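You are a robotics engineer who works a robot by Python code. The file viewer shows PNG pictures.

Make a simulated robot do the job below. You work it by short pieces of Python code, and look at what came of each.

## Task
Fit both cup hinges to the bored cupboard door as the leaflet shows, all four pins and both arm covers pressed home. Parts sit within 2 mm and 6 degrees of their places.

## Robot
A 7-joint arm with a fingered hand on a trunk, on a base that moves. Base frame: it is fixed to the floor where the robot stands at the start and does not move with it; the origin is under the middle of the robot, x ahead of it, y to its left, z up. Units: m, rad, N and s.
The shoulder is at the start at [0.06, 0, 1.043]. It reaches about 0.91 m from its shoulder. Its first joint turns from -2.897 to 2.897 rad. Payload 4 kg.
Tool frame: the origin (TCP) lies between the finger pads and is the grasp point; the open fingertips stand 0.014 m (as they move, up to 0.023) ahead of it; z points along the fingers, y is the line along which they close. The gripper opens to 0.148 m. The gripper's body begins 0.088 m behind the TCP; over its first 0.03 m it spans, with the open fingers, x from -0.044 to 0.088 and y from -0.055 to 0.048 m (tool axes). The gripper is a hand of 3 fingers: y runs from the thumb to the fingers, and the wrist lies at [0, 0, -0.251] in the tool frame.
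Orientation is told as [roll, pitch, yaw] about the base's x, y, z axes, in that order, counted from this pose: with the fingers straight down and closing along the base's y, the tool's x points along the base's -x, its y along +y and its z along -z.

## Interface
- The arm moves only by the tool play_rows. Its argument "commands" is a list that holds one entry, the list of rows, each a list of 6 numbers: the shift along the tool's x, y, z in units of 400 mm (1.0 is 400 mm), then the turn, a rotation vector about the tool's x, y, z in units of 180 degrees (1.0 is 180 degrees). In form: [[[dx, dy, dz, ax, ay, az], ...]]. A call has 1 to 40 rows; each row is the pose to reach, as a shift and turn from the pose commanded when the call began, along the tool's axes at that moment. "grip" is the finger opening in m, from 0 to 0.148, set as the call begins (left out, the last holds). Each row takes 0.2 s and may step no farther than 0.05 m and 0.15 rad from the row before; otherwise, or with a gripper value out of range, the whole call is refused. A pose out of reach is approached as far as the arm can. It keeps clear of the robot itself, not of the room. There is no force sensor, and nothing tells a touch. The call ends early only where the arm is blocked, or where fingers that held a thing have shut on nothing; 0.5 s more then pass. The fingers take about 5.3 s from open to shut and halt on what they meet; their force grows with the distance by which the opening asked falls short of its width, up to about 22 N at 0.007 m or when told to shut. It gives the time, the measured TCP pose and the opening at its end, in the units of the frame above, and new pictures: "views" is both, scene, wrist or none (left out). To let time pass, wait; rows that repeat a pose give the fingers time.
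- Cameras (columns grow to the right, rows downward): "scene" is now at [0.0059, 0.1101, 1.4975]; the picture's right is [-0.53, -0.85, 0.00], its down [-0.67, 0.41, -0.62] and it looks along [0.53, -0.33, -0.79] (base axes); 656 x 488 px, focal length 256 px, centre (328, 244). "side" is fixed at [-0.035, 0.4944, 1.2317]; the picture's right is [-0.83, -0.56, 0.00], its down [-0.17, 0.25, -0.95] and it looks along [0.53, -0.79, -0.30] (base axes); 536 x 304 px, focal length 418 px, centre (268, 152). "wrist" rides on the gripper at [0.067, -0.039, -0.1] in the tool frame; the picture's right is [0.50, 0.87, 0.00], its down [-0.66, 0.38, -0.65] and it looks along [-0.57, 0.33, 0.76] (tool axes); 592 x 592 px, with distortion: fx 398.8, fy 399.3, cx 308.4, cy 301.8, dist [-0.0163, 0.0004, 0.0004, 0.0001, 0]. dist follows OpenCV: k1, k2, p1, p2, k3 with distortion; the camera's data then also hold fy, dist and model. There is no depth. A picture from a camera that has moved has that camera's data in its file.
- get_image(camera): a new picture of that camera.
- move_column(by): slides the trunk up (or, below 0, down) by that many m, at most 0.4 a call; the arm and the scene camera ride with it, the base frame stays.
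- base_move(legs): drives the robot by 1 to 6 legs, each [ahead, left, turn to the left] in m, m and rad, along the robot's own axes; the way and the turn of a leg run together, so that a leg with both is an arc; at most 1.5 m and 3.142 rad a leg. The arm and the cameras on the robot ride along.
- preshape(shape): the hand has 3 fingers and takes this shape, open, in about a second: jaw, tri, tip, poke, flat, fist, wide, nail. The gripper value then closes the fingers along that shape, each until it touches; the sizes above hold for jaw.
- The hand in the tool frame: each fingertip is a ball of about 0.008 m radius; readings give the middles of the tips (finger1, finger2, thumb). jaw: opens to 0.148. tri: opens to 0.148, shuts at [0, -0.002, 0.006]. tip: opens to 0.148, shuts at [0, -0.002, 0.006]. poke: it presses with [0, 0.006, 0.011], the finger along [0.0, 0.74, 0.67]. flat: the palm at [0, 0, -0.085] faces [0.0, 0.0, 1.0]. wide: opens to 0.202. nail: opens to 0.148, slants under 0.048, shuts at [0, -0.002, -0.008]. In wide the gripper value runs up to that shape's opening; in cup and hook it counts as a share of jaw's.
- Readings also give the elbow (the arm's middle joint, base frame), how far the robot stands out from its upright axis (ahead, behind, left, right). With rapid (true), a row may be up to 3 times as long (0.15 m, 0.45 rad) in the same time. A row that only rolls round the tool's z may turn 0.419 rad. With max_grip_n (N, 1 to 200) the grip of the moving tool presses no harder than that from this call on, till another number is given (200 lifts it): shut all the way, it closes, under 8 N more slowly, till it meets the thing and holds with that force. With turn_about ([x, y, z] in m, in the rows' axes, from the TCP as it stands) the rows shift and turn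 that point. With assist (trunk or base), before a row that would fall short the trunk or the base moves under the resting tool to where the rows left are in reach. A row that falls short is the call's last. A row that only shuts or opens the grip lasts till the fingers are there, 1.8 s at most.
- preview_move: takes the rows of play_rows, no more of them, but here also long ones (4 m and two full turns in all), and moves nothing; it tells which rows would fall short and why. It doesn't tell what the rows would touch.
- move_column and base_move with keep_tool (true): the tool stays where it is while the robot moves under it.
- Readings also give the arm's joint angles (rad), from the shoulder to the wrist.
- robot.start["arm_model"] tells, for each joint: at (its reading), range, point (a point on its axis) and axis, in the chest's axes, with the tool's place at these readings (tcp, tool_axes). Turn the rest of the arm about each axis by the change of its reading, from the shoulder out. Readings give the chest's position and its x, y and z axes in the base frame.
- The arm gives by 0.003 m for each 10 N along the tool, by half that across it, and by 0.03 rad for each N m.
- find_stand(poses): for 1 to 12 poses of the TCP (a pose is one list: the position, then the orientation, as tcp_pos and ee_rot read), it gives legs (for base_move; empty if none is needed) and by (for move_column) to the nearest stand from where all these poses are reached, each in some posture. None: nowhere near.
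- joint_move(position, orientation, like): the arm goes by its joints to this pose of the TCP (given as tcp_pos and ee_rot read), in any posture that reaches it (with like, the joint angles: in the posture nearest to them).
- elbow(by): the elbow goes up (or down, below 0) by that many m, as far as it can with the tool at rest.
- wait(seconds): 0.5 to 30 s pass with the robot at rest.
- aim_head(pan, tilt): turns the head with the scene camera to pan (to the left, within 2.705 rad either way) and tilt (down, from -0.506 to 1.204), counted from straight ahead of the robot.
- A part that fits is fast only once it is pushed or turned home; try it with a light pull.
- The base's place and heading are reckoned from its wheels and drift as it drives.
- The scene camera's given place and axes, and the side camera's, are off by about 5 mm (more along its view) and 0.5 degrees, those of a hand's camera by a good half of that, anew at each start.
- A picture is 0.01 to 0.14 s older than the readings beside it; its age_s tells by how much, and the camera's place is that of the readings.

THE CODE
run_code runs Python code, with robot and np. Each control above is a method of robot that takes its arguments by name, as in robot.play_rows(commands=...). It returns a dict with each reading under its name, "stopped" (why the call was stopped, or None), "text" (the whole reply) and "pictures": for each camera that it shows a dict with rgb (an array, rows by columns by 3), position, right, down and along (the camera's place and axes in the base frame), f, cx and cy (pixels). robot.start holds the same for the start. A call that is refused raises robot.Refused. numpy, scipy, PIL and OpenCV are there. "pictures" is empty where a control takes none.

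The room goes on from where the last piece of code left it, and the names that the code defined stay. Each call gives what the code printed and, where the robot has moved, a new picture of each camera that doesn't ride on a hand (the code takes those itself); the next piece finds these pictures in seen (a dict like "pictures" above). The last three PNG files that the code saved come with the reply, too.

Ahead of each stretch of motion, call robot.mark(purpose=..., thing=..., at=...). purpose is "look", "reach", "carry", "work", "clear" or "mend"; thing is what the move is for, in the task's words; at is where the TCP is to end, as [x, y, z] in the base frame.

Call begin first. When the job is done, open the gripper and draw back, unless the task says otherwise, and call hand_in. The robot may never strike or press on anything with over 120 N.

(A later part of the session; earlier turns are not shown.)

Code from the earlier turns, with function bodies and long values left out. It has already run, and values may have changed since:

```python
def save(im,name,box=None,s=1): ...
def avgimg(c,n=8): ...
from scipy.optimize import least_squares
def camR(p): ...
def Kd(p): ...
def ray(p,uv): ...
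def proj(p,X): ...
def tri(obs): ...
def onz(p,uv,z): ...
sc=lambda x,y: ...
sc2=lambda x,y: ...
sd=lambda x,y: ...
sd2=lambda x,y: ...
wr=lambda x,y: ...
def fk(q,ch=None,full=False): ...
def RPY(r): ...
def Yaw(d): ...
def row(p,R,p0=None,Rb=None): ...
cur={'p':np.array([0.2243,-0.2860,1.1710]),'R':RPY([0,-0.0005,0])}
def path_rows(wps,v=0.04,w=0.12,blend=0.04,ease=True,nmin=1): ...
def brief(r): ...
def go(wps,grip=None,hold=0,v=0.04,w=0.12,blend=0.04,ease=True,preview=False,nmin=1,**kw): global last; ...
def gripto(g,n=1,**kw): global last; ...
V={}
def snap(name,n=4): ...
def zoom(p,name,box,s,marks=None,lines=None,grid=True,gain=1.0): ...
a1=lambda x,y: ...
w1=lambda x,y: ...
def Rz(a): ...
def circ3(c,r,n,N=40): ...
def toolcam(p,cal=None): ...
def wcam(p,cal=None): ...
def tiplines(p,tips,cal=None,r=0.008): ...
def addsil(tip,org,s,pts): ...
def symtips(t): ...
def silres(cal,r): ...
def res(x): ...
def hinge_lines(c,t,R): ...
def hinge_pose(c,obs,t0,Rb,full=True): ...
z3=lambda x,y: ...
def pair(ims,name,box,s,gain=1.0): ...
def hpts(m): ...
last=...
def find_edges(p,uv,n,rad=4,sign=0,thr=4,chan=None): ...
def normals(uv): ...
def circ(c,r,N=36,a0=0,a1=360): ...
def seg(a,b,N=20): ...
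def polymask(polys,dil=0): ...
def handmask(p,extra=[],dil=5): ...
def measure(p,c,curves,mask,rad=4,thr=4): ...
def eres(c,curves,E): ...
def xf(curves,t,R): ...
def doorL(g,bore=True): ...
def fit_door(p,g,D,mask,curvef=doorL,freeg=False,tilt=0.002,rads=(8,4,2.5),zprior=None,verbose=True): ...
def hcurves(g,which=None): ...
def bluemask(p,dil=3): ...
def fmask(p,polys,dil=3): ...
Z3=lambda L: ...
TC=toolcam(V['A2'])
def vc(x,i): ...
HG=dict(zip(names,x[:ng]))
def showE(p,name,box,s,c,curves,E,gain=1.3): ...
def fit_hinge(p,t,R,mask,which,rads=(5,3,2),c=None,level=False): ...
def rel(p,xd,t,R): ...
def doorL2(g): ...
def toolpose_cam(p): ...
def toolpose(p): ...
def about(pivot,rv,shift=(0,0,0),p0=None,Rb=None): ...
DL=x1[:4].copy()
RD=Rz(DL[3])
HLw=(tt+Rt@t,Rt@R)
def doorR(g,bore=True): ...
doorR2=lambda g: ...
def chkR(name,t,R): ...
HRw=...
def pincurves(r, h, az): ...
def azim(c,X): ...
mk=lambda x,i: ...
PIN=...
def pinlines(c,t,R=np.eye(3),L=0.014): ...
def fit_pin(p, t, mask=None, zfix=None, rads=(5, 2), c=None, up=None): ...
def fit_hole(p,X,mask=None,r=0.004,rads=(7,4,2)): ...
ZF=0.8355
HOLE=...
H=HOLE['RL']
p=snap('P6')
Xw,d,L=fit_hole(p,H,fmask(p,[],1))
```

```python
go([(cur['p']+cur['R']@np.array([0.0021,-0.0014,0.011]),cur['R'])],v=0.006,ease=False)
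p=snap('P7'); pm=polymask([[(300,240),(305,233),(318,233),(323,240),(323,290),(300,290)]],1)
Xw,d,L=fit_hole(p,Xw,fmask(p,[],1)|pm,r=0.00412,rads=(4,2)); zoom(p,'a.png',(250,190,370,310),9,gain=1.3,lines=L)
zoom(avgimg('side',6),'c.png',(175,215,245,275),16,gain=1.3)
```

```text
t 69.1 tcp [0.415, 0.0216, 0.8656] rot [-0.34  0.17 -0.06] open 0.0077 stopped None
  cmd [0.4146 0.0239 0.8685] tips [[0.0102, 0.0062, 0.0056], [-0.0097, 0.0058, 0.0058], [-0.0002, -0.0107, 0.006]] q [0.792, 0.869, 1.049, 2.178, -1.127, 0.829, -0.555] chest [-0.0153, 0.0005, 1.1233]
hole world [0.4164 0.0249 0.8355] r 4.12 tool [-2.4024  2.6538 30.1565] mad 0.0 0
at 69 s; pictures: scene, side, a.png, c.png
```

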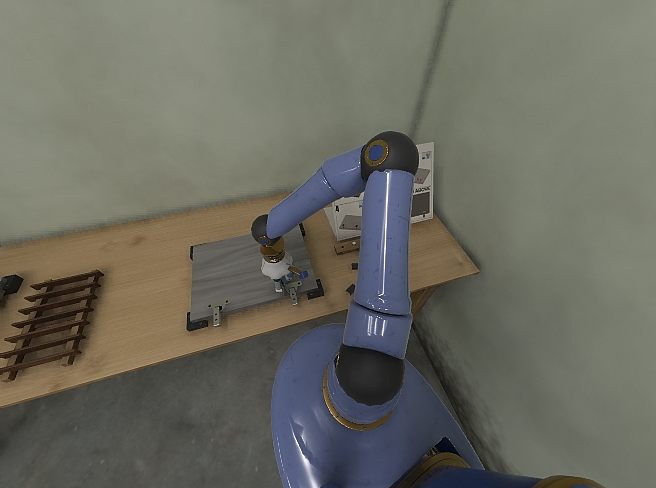

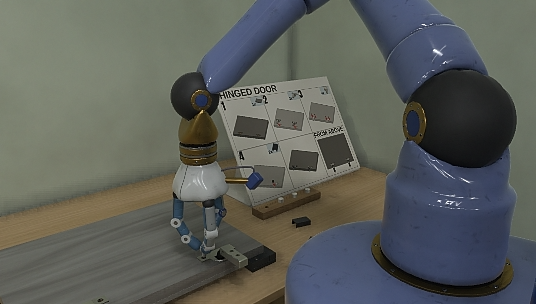

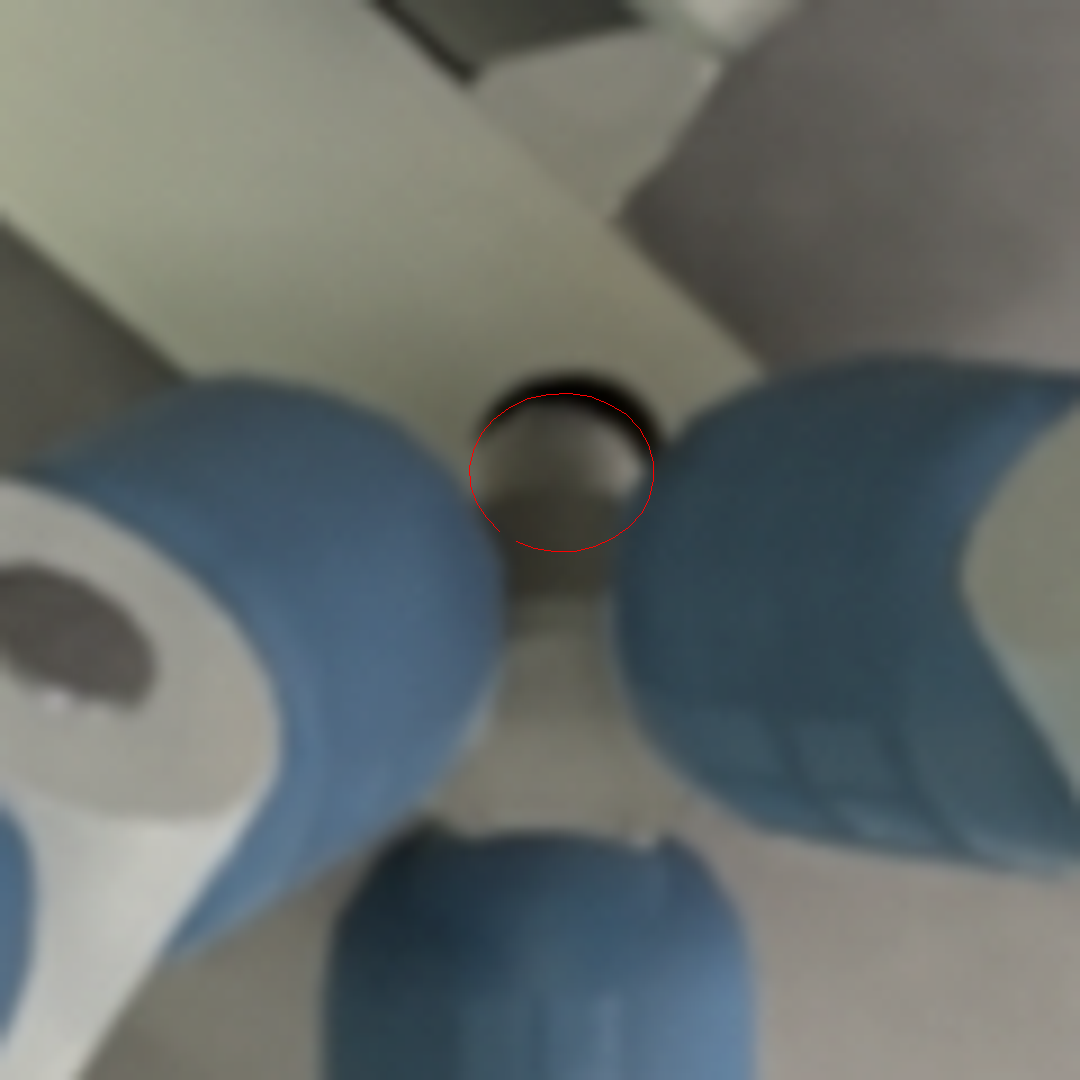

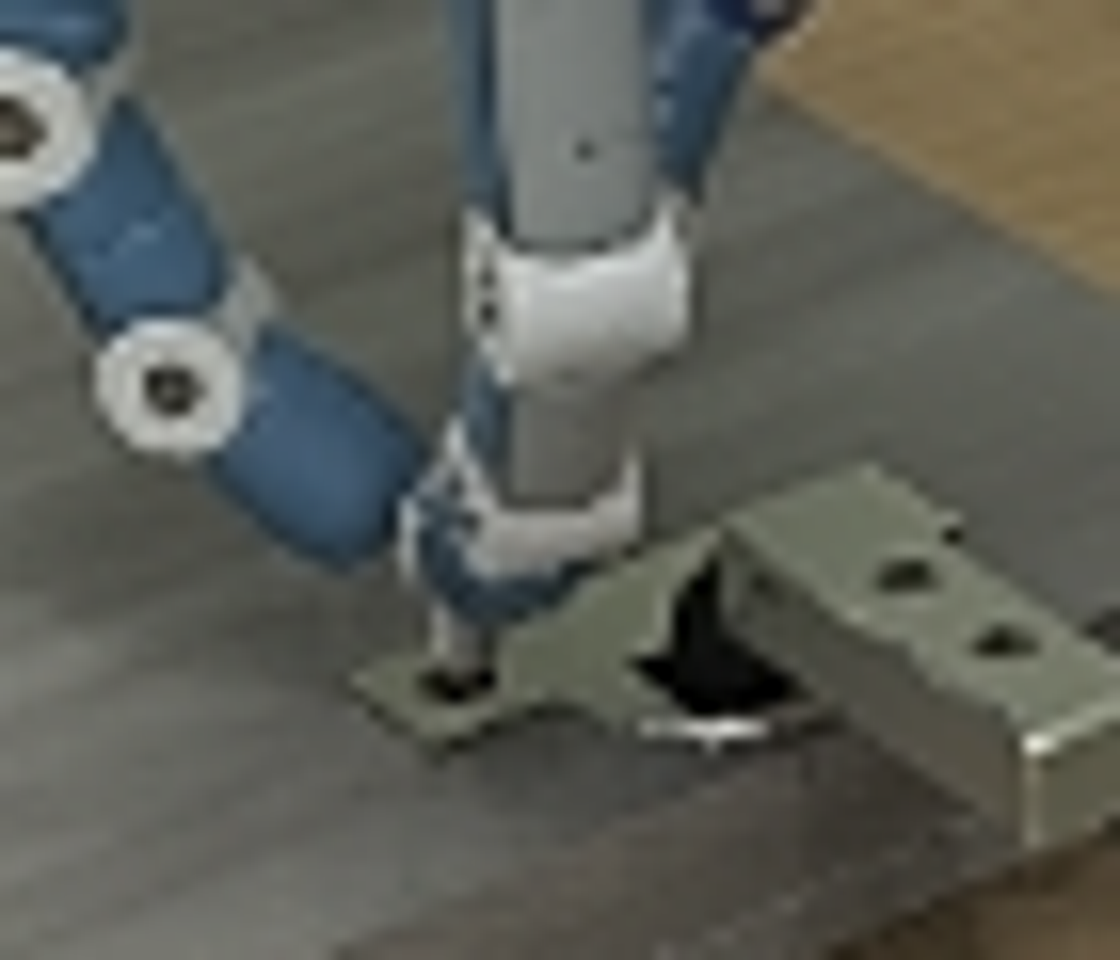

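```python
def fit_hinge_level(p,Hw,mask,zfix=None,rads=(7,4,2),which=('s0','s1','h+','h-','ffar','fe+','fe-')):
    c=wcam(p);tt,Rt=toolpose(p); x=np.r_[Hw,DL[3]]
    mk=lambda x:xf(hcurves(HG,which),x[:3],Rz(x[3]))
    for rad in rads:
        E=measure(p,c,mk(x),mask,rad,thr=2)
        s=least_squares(lambda x:np.r_[eres(c,mk(x),E)/0.3,(x[2]-ZF)/(zfix or 0.005),(x[3]-DL[3])/0.02],x,loss='soft_l1',x_scale=1e-3);x=s.x
    print('hinge',x[:3],np.degrees(x[3]).round(2),'mad',np.median(abs(s.fun)).round(2),{k:int(e[2].sum()) for k,e in E.items()})
    for nm,v_ in(('left',-.026),('right',.026)): print('  hole',nm,'tool',Rt.T@(x[:3]+Rz(x[3])@np.array([-.0095,v_,0])-tt)*1000)
    return x,[(proj(c,cv[0] if isinstance(cv,tuple) else cv),1) for cv in mk(x).values()]
pinmask=polymask([[(0,592),(0,490),(100,290),(130,258),(225,245),(250,235),(275,226),(297,235),(303,233),(320,233),(326,233),(350,224),(400,220),(500,265),(592,480),(592,592)]],1)
x_,L=fit_hinge_level(p,HRw[0],pinmask)
print(toolpose(p)[0],fk(last['joint angles'])[0],toolpose_cam(p)[0])
zoom(p,'a.png',(0,0,592,400),2.2,gain=1.3,lines=L)
x_,L=fit_hinge_level(V['P6'],HRw[0],pinmask)
```

```text
hinge [0.3993 0.0024 0.8355] 164.53 mad 0.26 {'s0': 16, 's1': 16, 'h+': 16, 'h-': 1, 'ffar': 21, 'fe+': 7, 'fe-': 0}
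  hole left tool [-1.4218  2.6507 30.1934]
  hole right tool [ 12.3625 -47.488   30.5163]
[0.4141 0.0224 0.8657] [0.4139 0.0224 0.8659] [0.414  0.0232 0.865 ]
hinge [0.3998 0.0022 0.8364] 164.51 mad 0.23 {'s0': 16, 's1': 16, 'h+': 16, 'h-': 16, 'ffar': 31, 'fe+': 7, 'fe-': 6}
  hole left tool [ 2.4284 -0.7448 42.0543]
  hole right tool [ 16.2431 -50.8748  42.4246]
at 69 s; pictures: a.png
```

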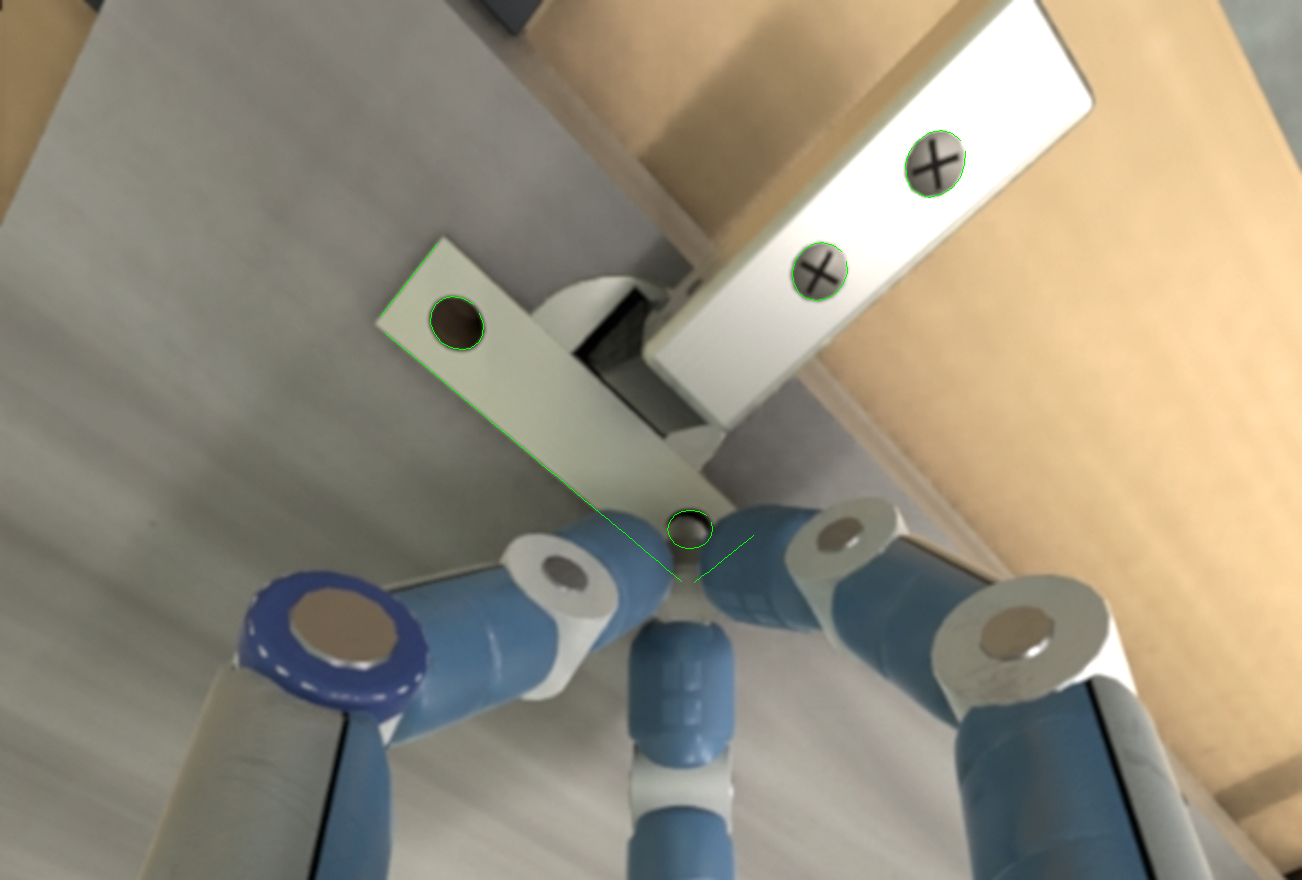

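```python
go([(cur['p']+cur['R']@np.array([-0.0009,0.0012,0.001]),cur['R']),(cur['p']+cur['R']@np.array([-0.0009,0.0012,0.0045]),cur['R'])],v=0.002,ease=False,blend=0)
p=snap('P8'); x_,L=fit_hinge_level(p,HRw[0],pinmask); print(toolpose(p)[0])
zoom(p,'a.png',(250,190,370,310),9,gain=1.3,lines=L)
zoom(avgimg('side',6),'c.png',(175,215,245,275),16,gain=1.3)
```

```text
t 70.0 tcp [0.4153, 0.0242, 0.8638] rot [-0.29  0.17 -0.06] open 0.0077 stopped None
  cmd [0.4155 0.0251 0.864 ] tips [[0.0104, 0.0071, 0.0066], [-0.0112, 0.0057, 0.0058], [-0.0002, -0.0107, 0.006]] q [0.778, 0.876, 1.038, 2.175, -1.138, 0.822, -0.545] chest [-0.0153, 0.0005, 1.1233]
hinge [0.4001 0.002  0.8356] 164.63 mad 0.31 {'s0': 16, 's1': 16, 'h+': 16, 'h-': 1, 'ffar': 21, 'fe+': 7, 'fe-': 0}
  hole left tool [-0.8722 -0.0673 27.0488]
  hole right tool [ 12.91   -50.2069  27.301 ]
[0.4153 0.0247 0.8627]
at 70 s; pictures: scene, side, a.png, c.png
```

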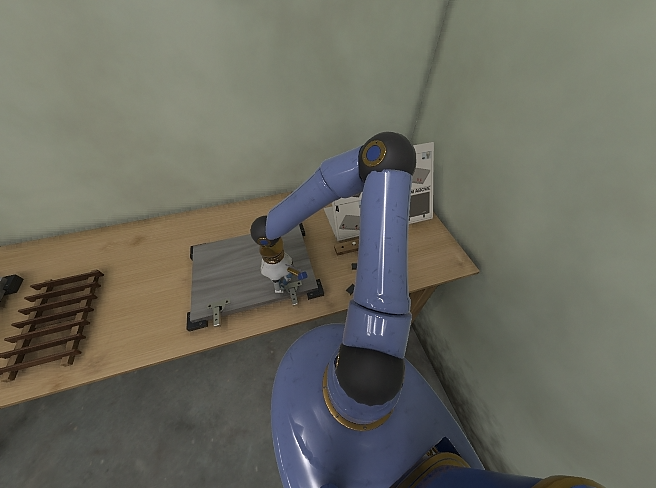

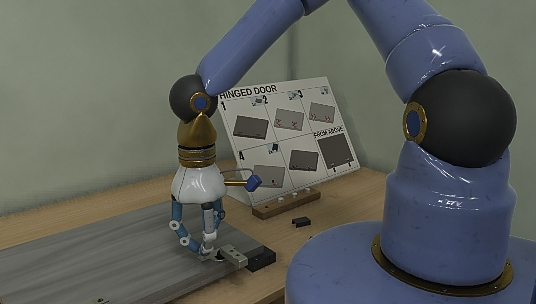

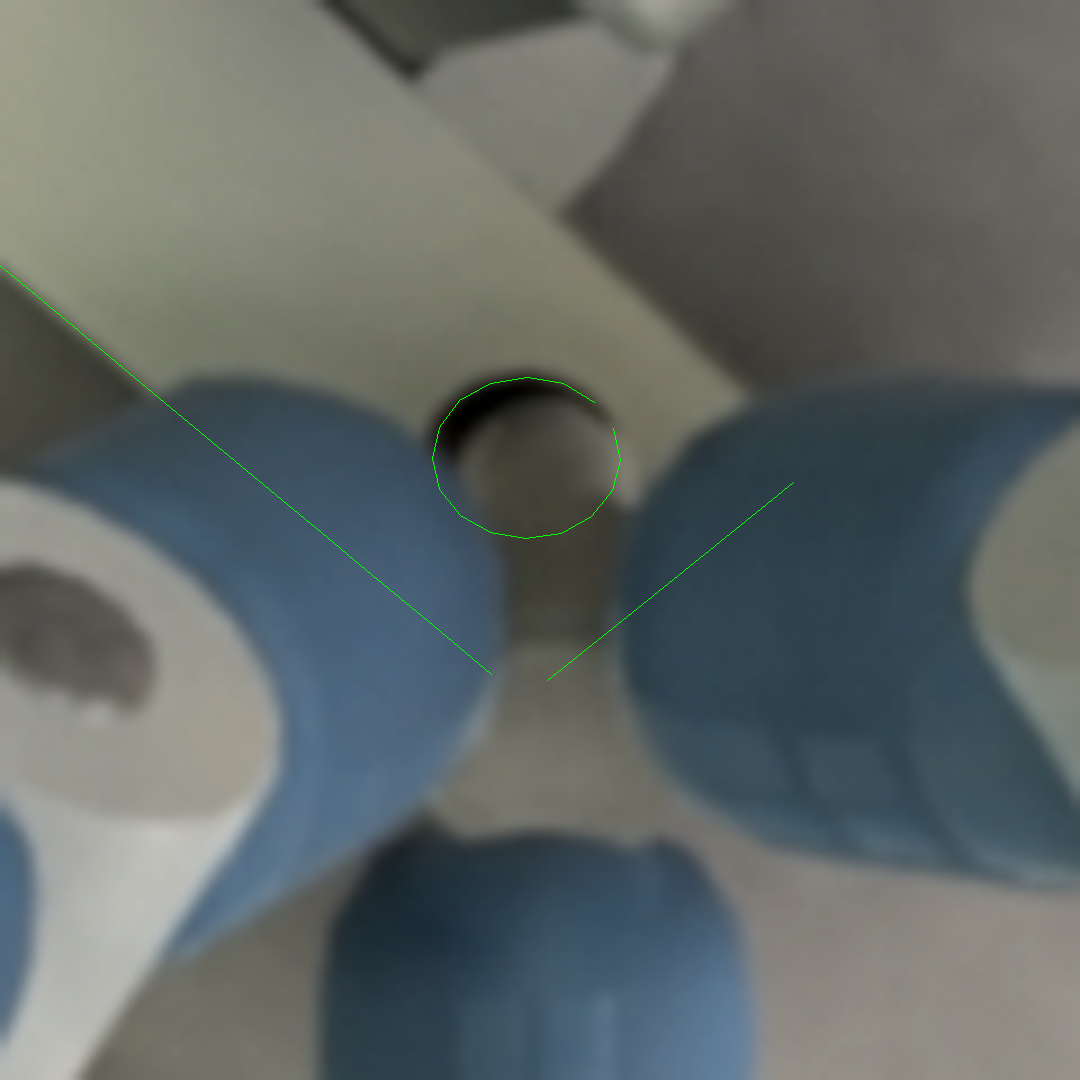

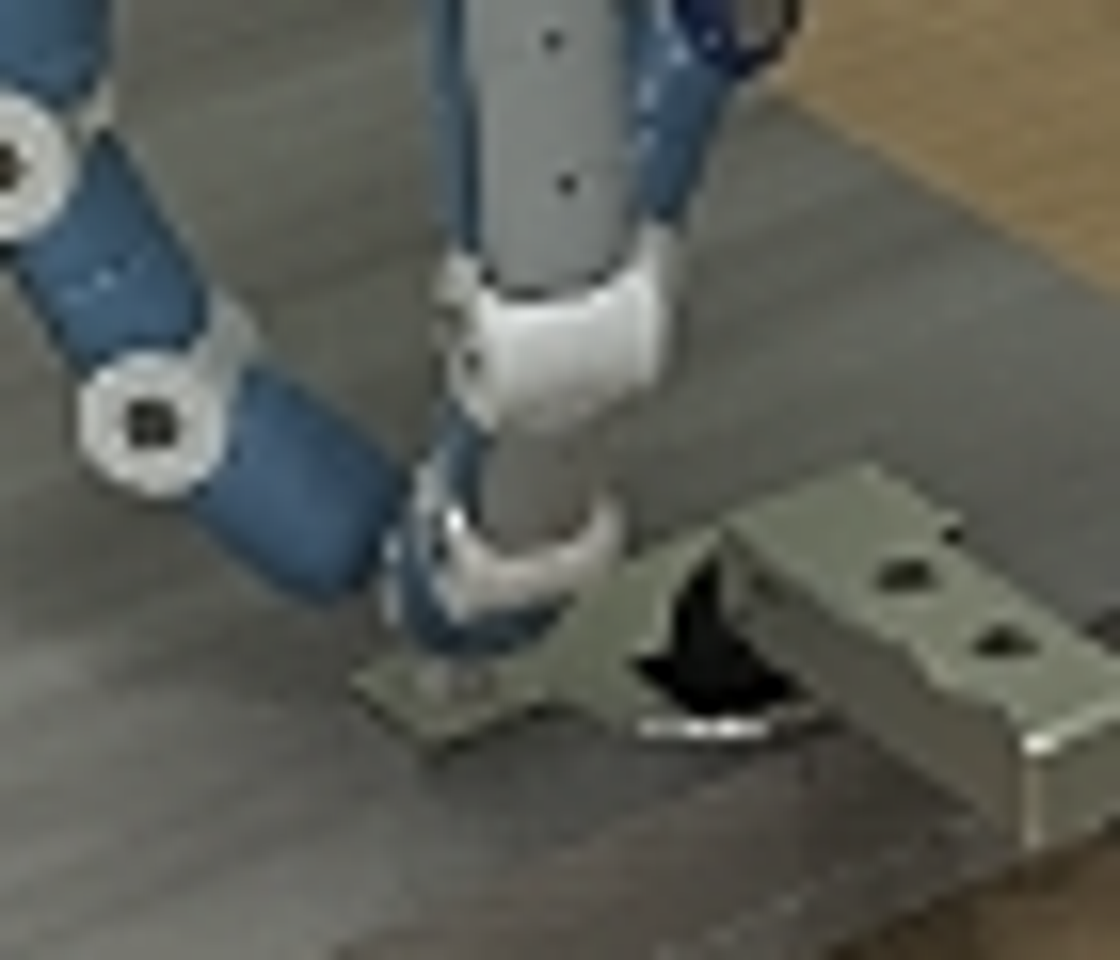

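```python
robot.mark(purpose="work",thing="first pin into its hole",at=list(map(float,H+[0,0,0.0135])))
go([(cur['p']+cur['R']@np.array([-0.0002,-0.0007,0.0015]),cur['R']),(cur['p']+cur['R']@np.array([-0.0002,-0.0007,0.007]),cur['R'])],v=0.0025,ease=False,blend=0)
p=snap('P9'); x_,L=fit_hinge_level(p,HRw[0],pinmask); print(toolpose(p)[0])
zoom(p,'a.png',(250,190,370,310),9,gain=1.5,lines=L)
zoom(avgimg('side',6),'c.png',(175,215,245,275),16,gain=1.3)
```

```text
t 71.1 tcp [0.416, 0.0248, 0.8586] rot [-0.29  0.11 -0.11] open 0.0077 stopped None
  cmd [0.4157 0.0244 0.857 ] tips [[0.0103, 0.0068, 0.0055], [-0.0112, 0.0057, 0.0058], [-0.0002, -0.0107, 0.006]] q [0.766, 0.885, 1.023, 2.173, -1.152, 0.812, -0.532] chest [-0.0157, 0.0005, 1.1233]
hinge [0.3999 0.0029 0.8362] 164.69 mad 0.33 {'s0': 16, 's1': 16, 'h+': 16, 'h-': 0, 'ffar': 20, 'fe+': 7, 'fe-': 0}
  hole left tool [-0.6238  0.0479 21.23  ]
  hole right tool [ 13.0283 -50.1275  21.4592]
[0.4154 0.0255 0.8575]
at 71 s; pictures: scene, side, a.png, c.png
```

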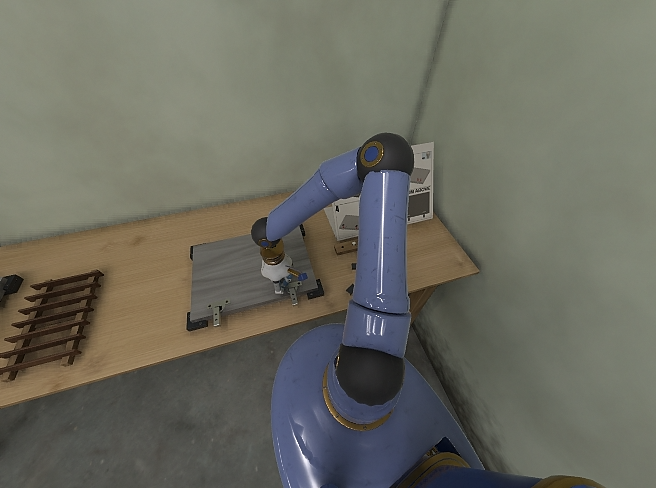

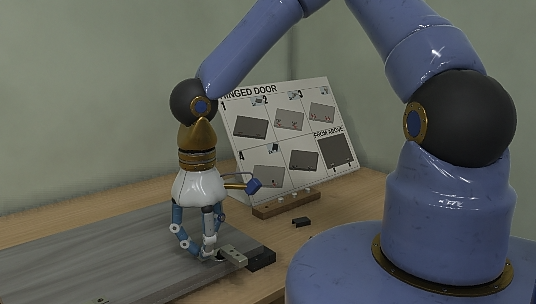

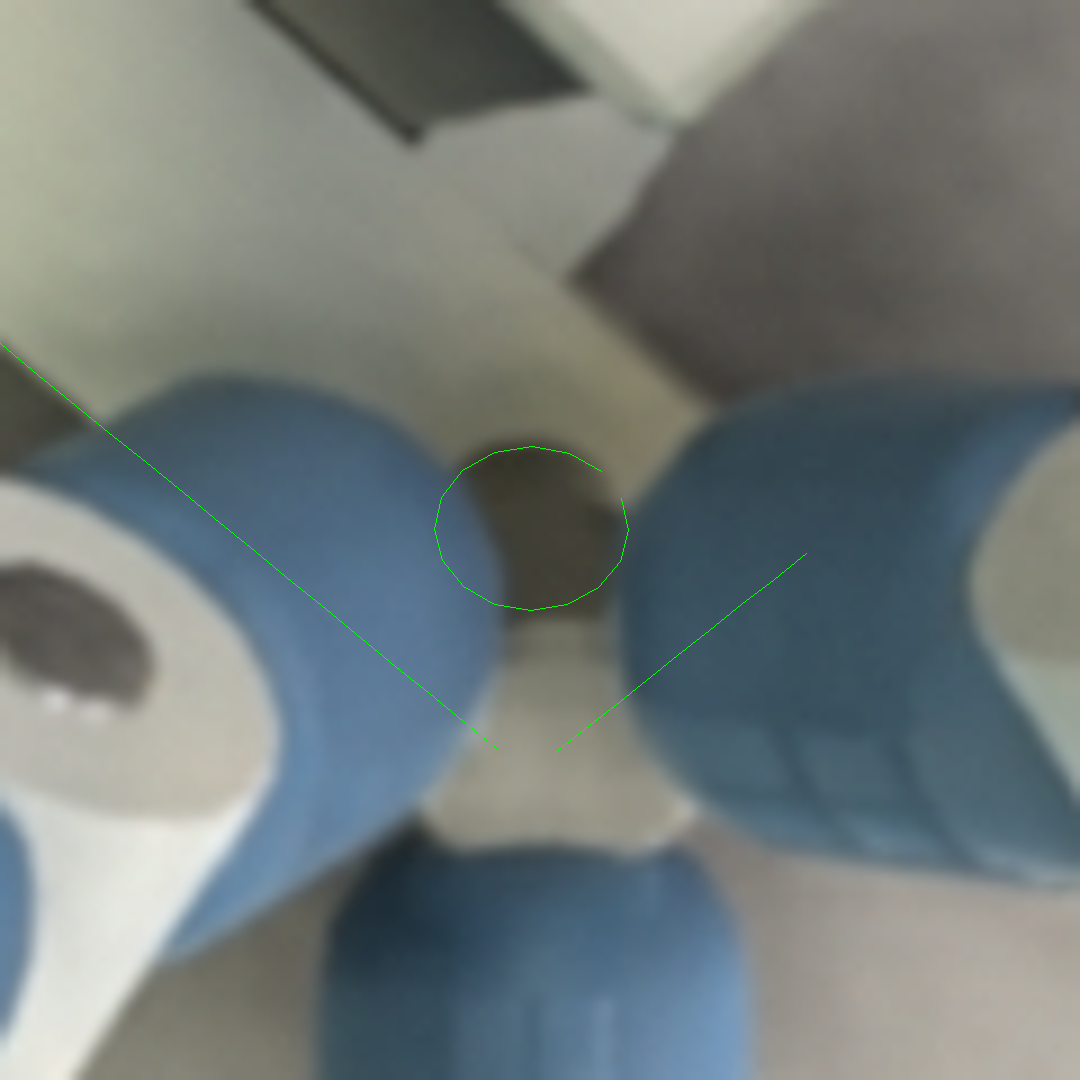

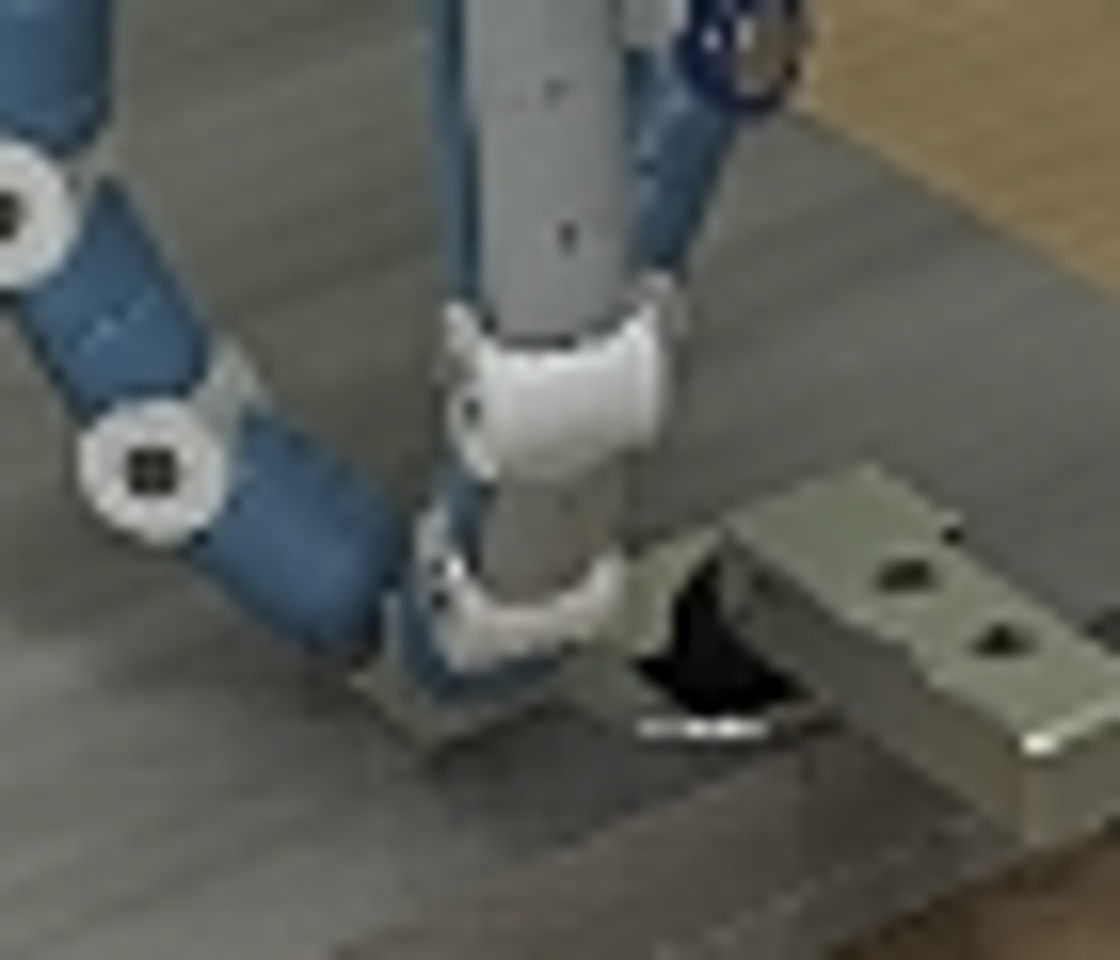

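```python
go([(cur['p']+cur['R']@np.array([-0.0001,-0.0004,0.008]),cur['R'])],v=0.0025,ease=False,blend=0)
p=snap('P10'); x_,L=fit_hinge_level(p,HRw[0],pinmask); print(toolpose(p)[0])
zoom(p,'a.png',(250,190,370,310),9,gain=1.5,lines=L)
zoom(avgimg('side',6),'c.png',(175,215,245,275),16,gain=1.3)
```

```text
t 72.1 tcp [0.4157, 0.0234, 0.8528] rot [-0.34  0.06 -0.23] open 0.0087 stopped None
  cmd [0.4158 0.024  0.849 ] tips [[0.0096, 0.006, 0.0052], [-0.0103, 0.0067, 0.0051], [-0.0002, -0.0107, 0.006]] q [0.759, 0.892, 1.007, 2.171, -1.166, 0.803, -0.525] chest [-0.0158, -0.0006, 1.1235]
hinge [0.4001 0.0024 0.8353] 164.62 mad 0.31 {'s0': 16, 's1': 16, 'h+': 16, 'h-': 0, 'ffar': 19, 'fe+': 7, 'fe-': 0}
  hole left tool [-0.2588  1.0616 17.1262]
  hole right tool [ 13.3679 -49.1207  17.3566]
[0.4159 0.024  0.8524]
at 72 s; pictures: scene, side, a.png, c.png
```

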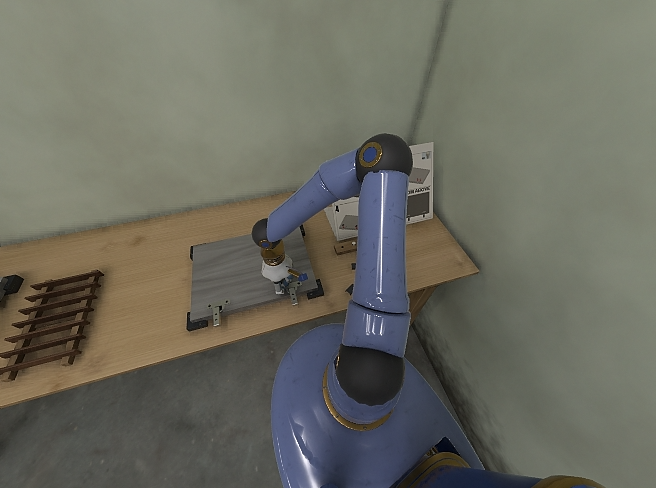

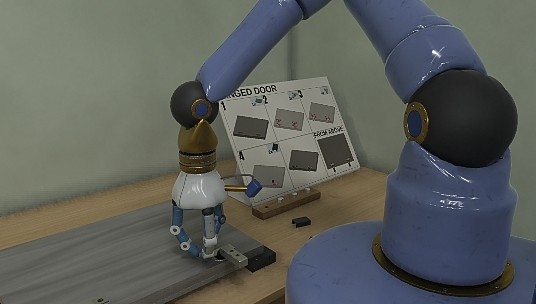

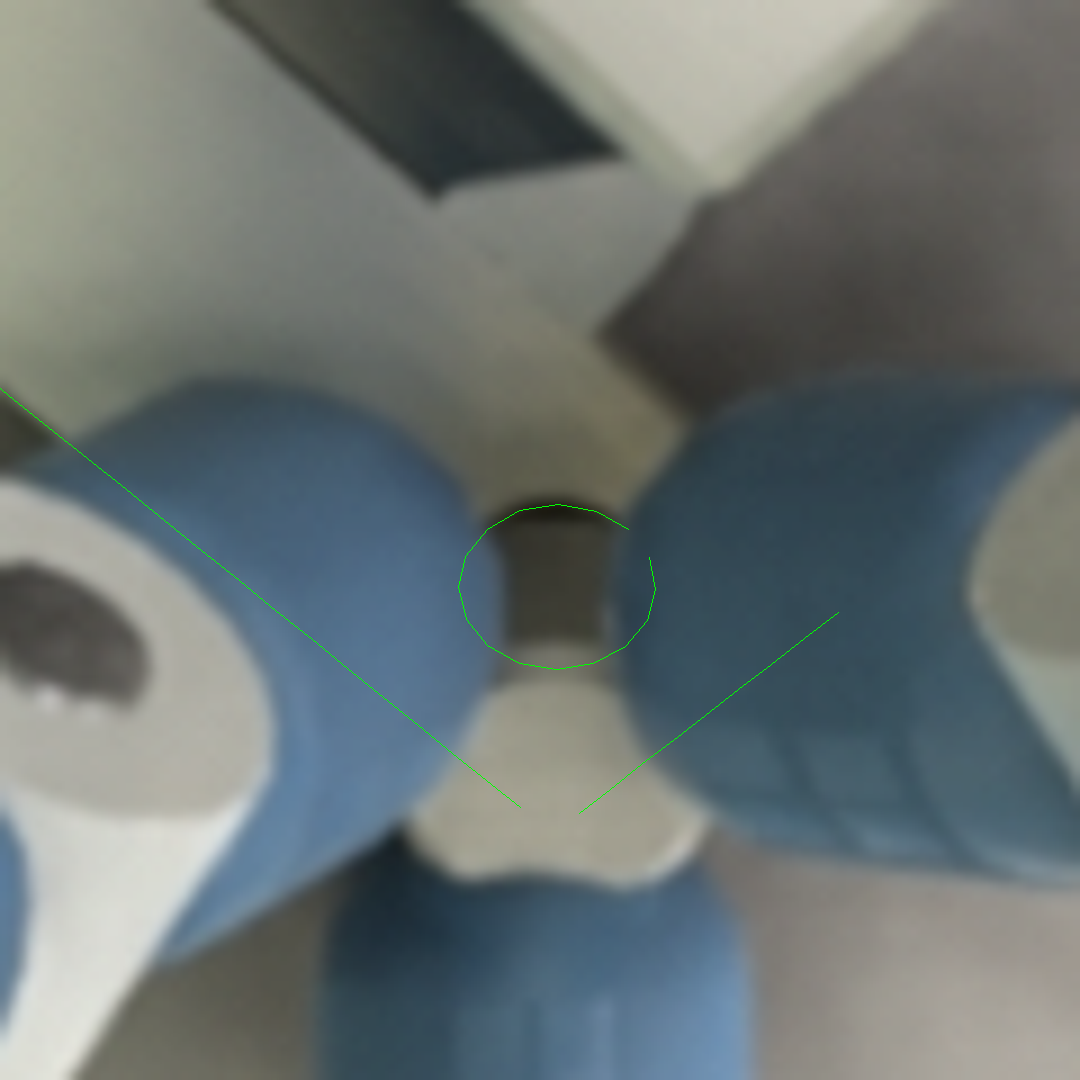

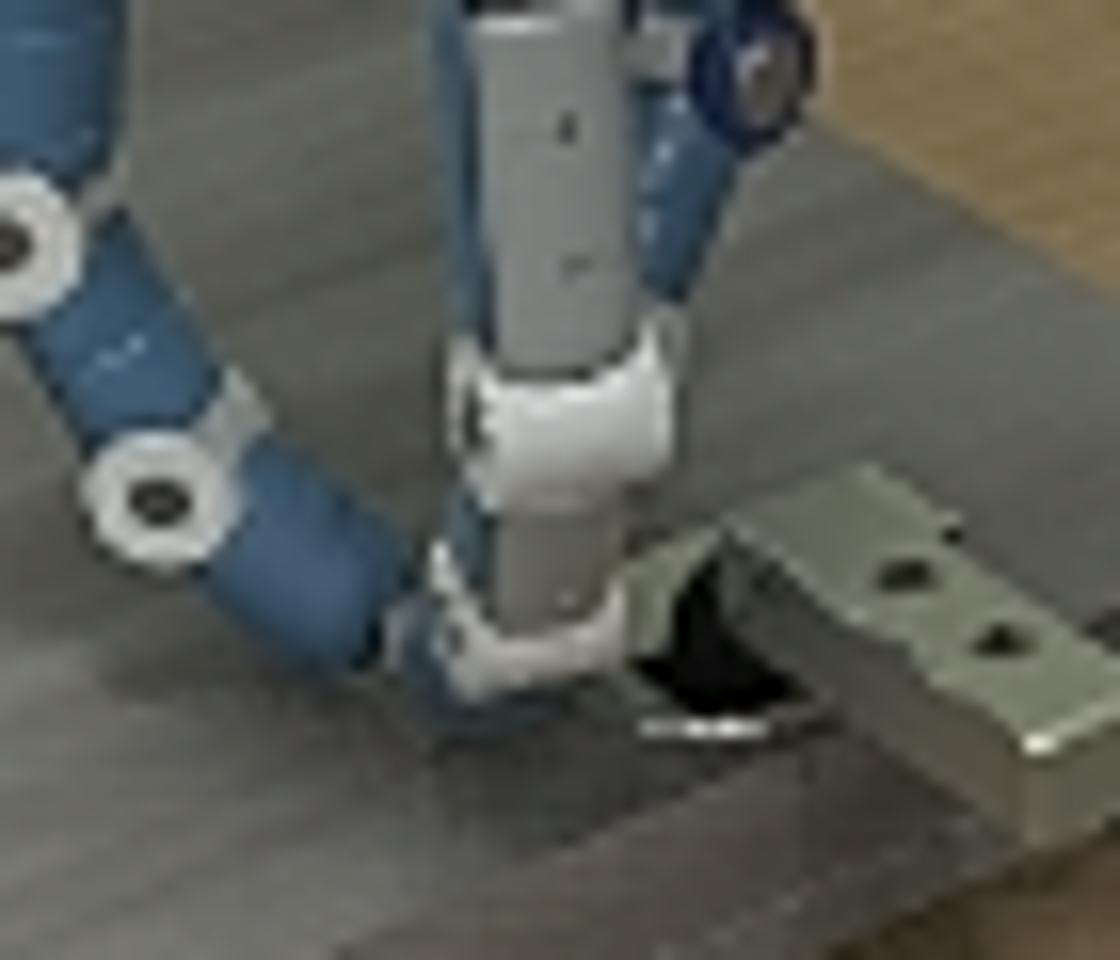

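```python
gripto(0.02,1)
pH=cur['p'].copy()
go([(np.r_[pH[:2],0.870],cur['R'])],v=0.012,ease=False)
p=snap('P11'); zoom(p,'a.png',(250,190,370,310),9,gain=1.5); tt,Rt=toolpose(p)
fit_pin(p,Rt.T@(H+[0,0,0.0145]-tt),fmask(p,[],1))
S1=avgimg('side',6)
gripto(0.0,2,max_grip_n=200)
robot.mark(purpose="work",thing="press the first pin home",at=list(map(float,H+[0,0,0.022])))
go([(np.r_[pH[:2]+[0.0003,0.0008],0.846],cur['R'])],v=0.005,ease=False)
p=snap('P12'); x_,L=fit_hinge_level(p,HRw[0],pinmask); print(toolpose(p)[0])
zoom(p,'b.png',(250,190,370,310),9,gain=1.5,lines=L)
pair([S1,avgimg('side',6)],'c.png',(180,220,235,275),12,gain=1.3)
```

```text
t 73.6 tcp [0.4163, 0.0239, 0.8497] rot [-0.34  0.17 -0.17] open 0.02 stopped None
  cmd [0.4158 0.024  0.849 ] tips [[0.0145, 0.0084, 0.0061], [-0.0151, 0.0081, 0.0062], [-0.0004, -0.0156, 0.004]] q [0.752, 0.897, 1.0, 2.171, -1.175, 0.799, -0.518] chest [-0.0152, -0.0013, 1.1224]
t 74.5 tcp [0.4157, 0.022, 0.8683] rot [-0.17  0.11 -0.06] open 0.0199 stopped None
  cmd [0.4158 0.024  0.87  ] tips [[0.0145, 0.0084, 0.0061], [-0.0156, 0.0092, 0.005], [-0.0006, -0.0192, 0.0058]] q [0.798, 0.873, 1.059, 2.175, -1.129, 0.836, -0.557] chest [-0.0147, -0.0016, 1.1226]
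pin world [0.4157 0.0249 0.8487] tool [-0.0762  2.4688 19.0123] mad 0.5 {'top': 18, 'bot': 12}
t 75.9 tcp [0.4154, 0.022, 0.8684] rot [-0.23  0.11 -0.06] open 0.0001 stopped None
  cmd [0.4158 0.024  0.87  ] tips [[0.0069, 0.0041, 0.006], [-0.007, 0.0041, 0.0072], [0.0003, -0.0064, 0.0066]] q [0.798, 0.873, 1.059, 2.175, -1.127, 0.838, -0.557] chest [-0.0148, -0.0015, 1.1226]
t 77.4 tcp [0.4155, 0.023, 0.859] rot [-0.46  0.   -0.17] open 0.0001 stopped None
  cmd [0.4161 0.0248 0.846 ] tips [[0.0069, 0.0044, 0.007], [-0.0068, 0.0041, 0.0054], [0.0009, -0.0044, 0.0066]] q [0.764, 0.89, 1.023, 2.168, -1.159, 0.817, -0.531] chest [-0.0169, -0.0004, 1.1241]
hinge [0.4009 0.0031 0.8355] 164.66 mad 0.33 {'s0': 16, 's1': 16, 'h+': 16, 'h-': 0, 'ffar': 20, 'fe+': 7, 'fe-': 0}
  hole left tool [-0.3562  1.1955 21.8329]
  hole right tool [ 13.3333 -48.969   22.1875]
[0.4166 0.0247 0.8574]
at 77 s; pictures: scene, side, a.png, b.png, c.png
```

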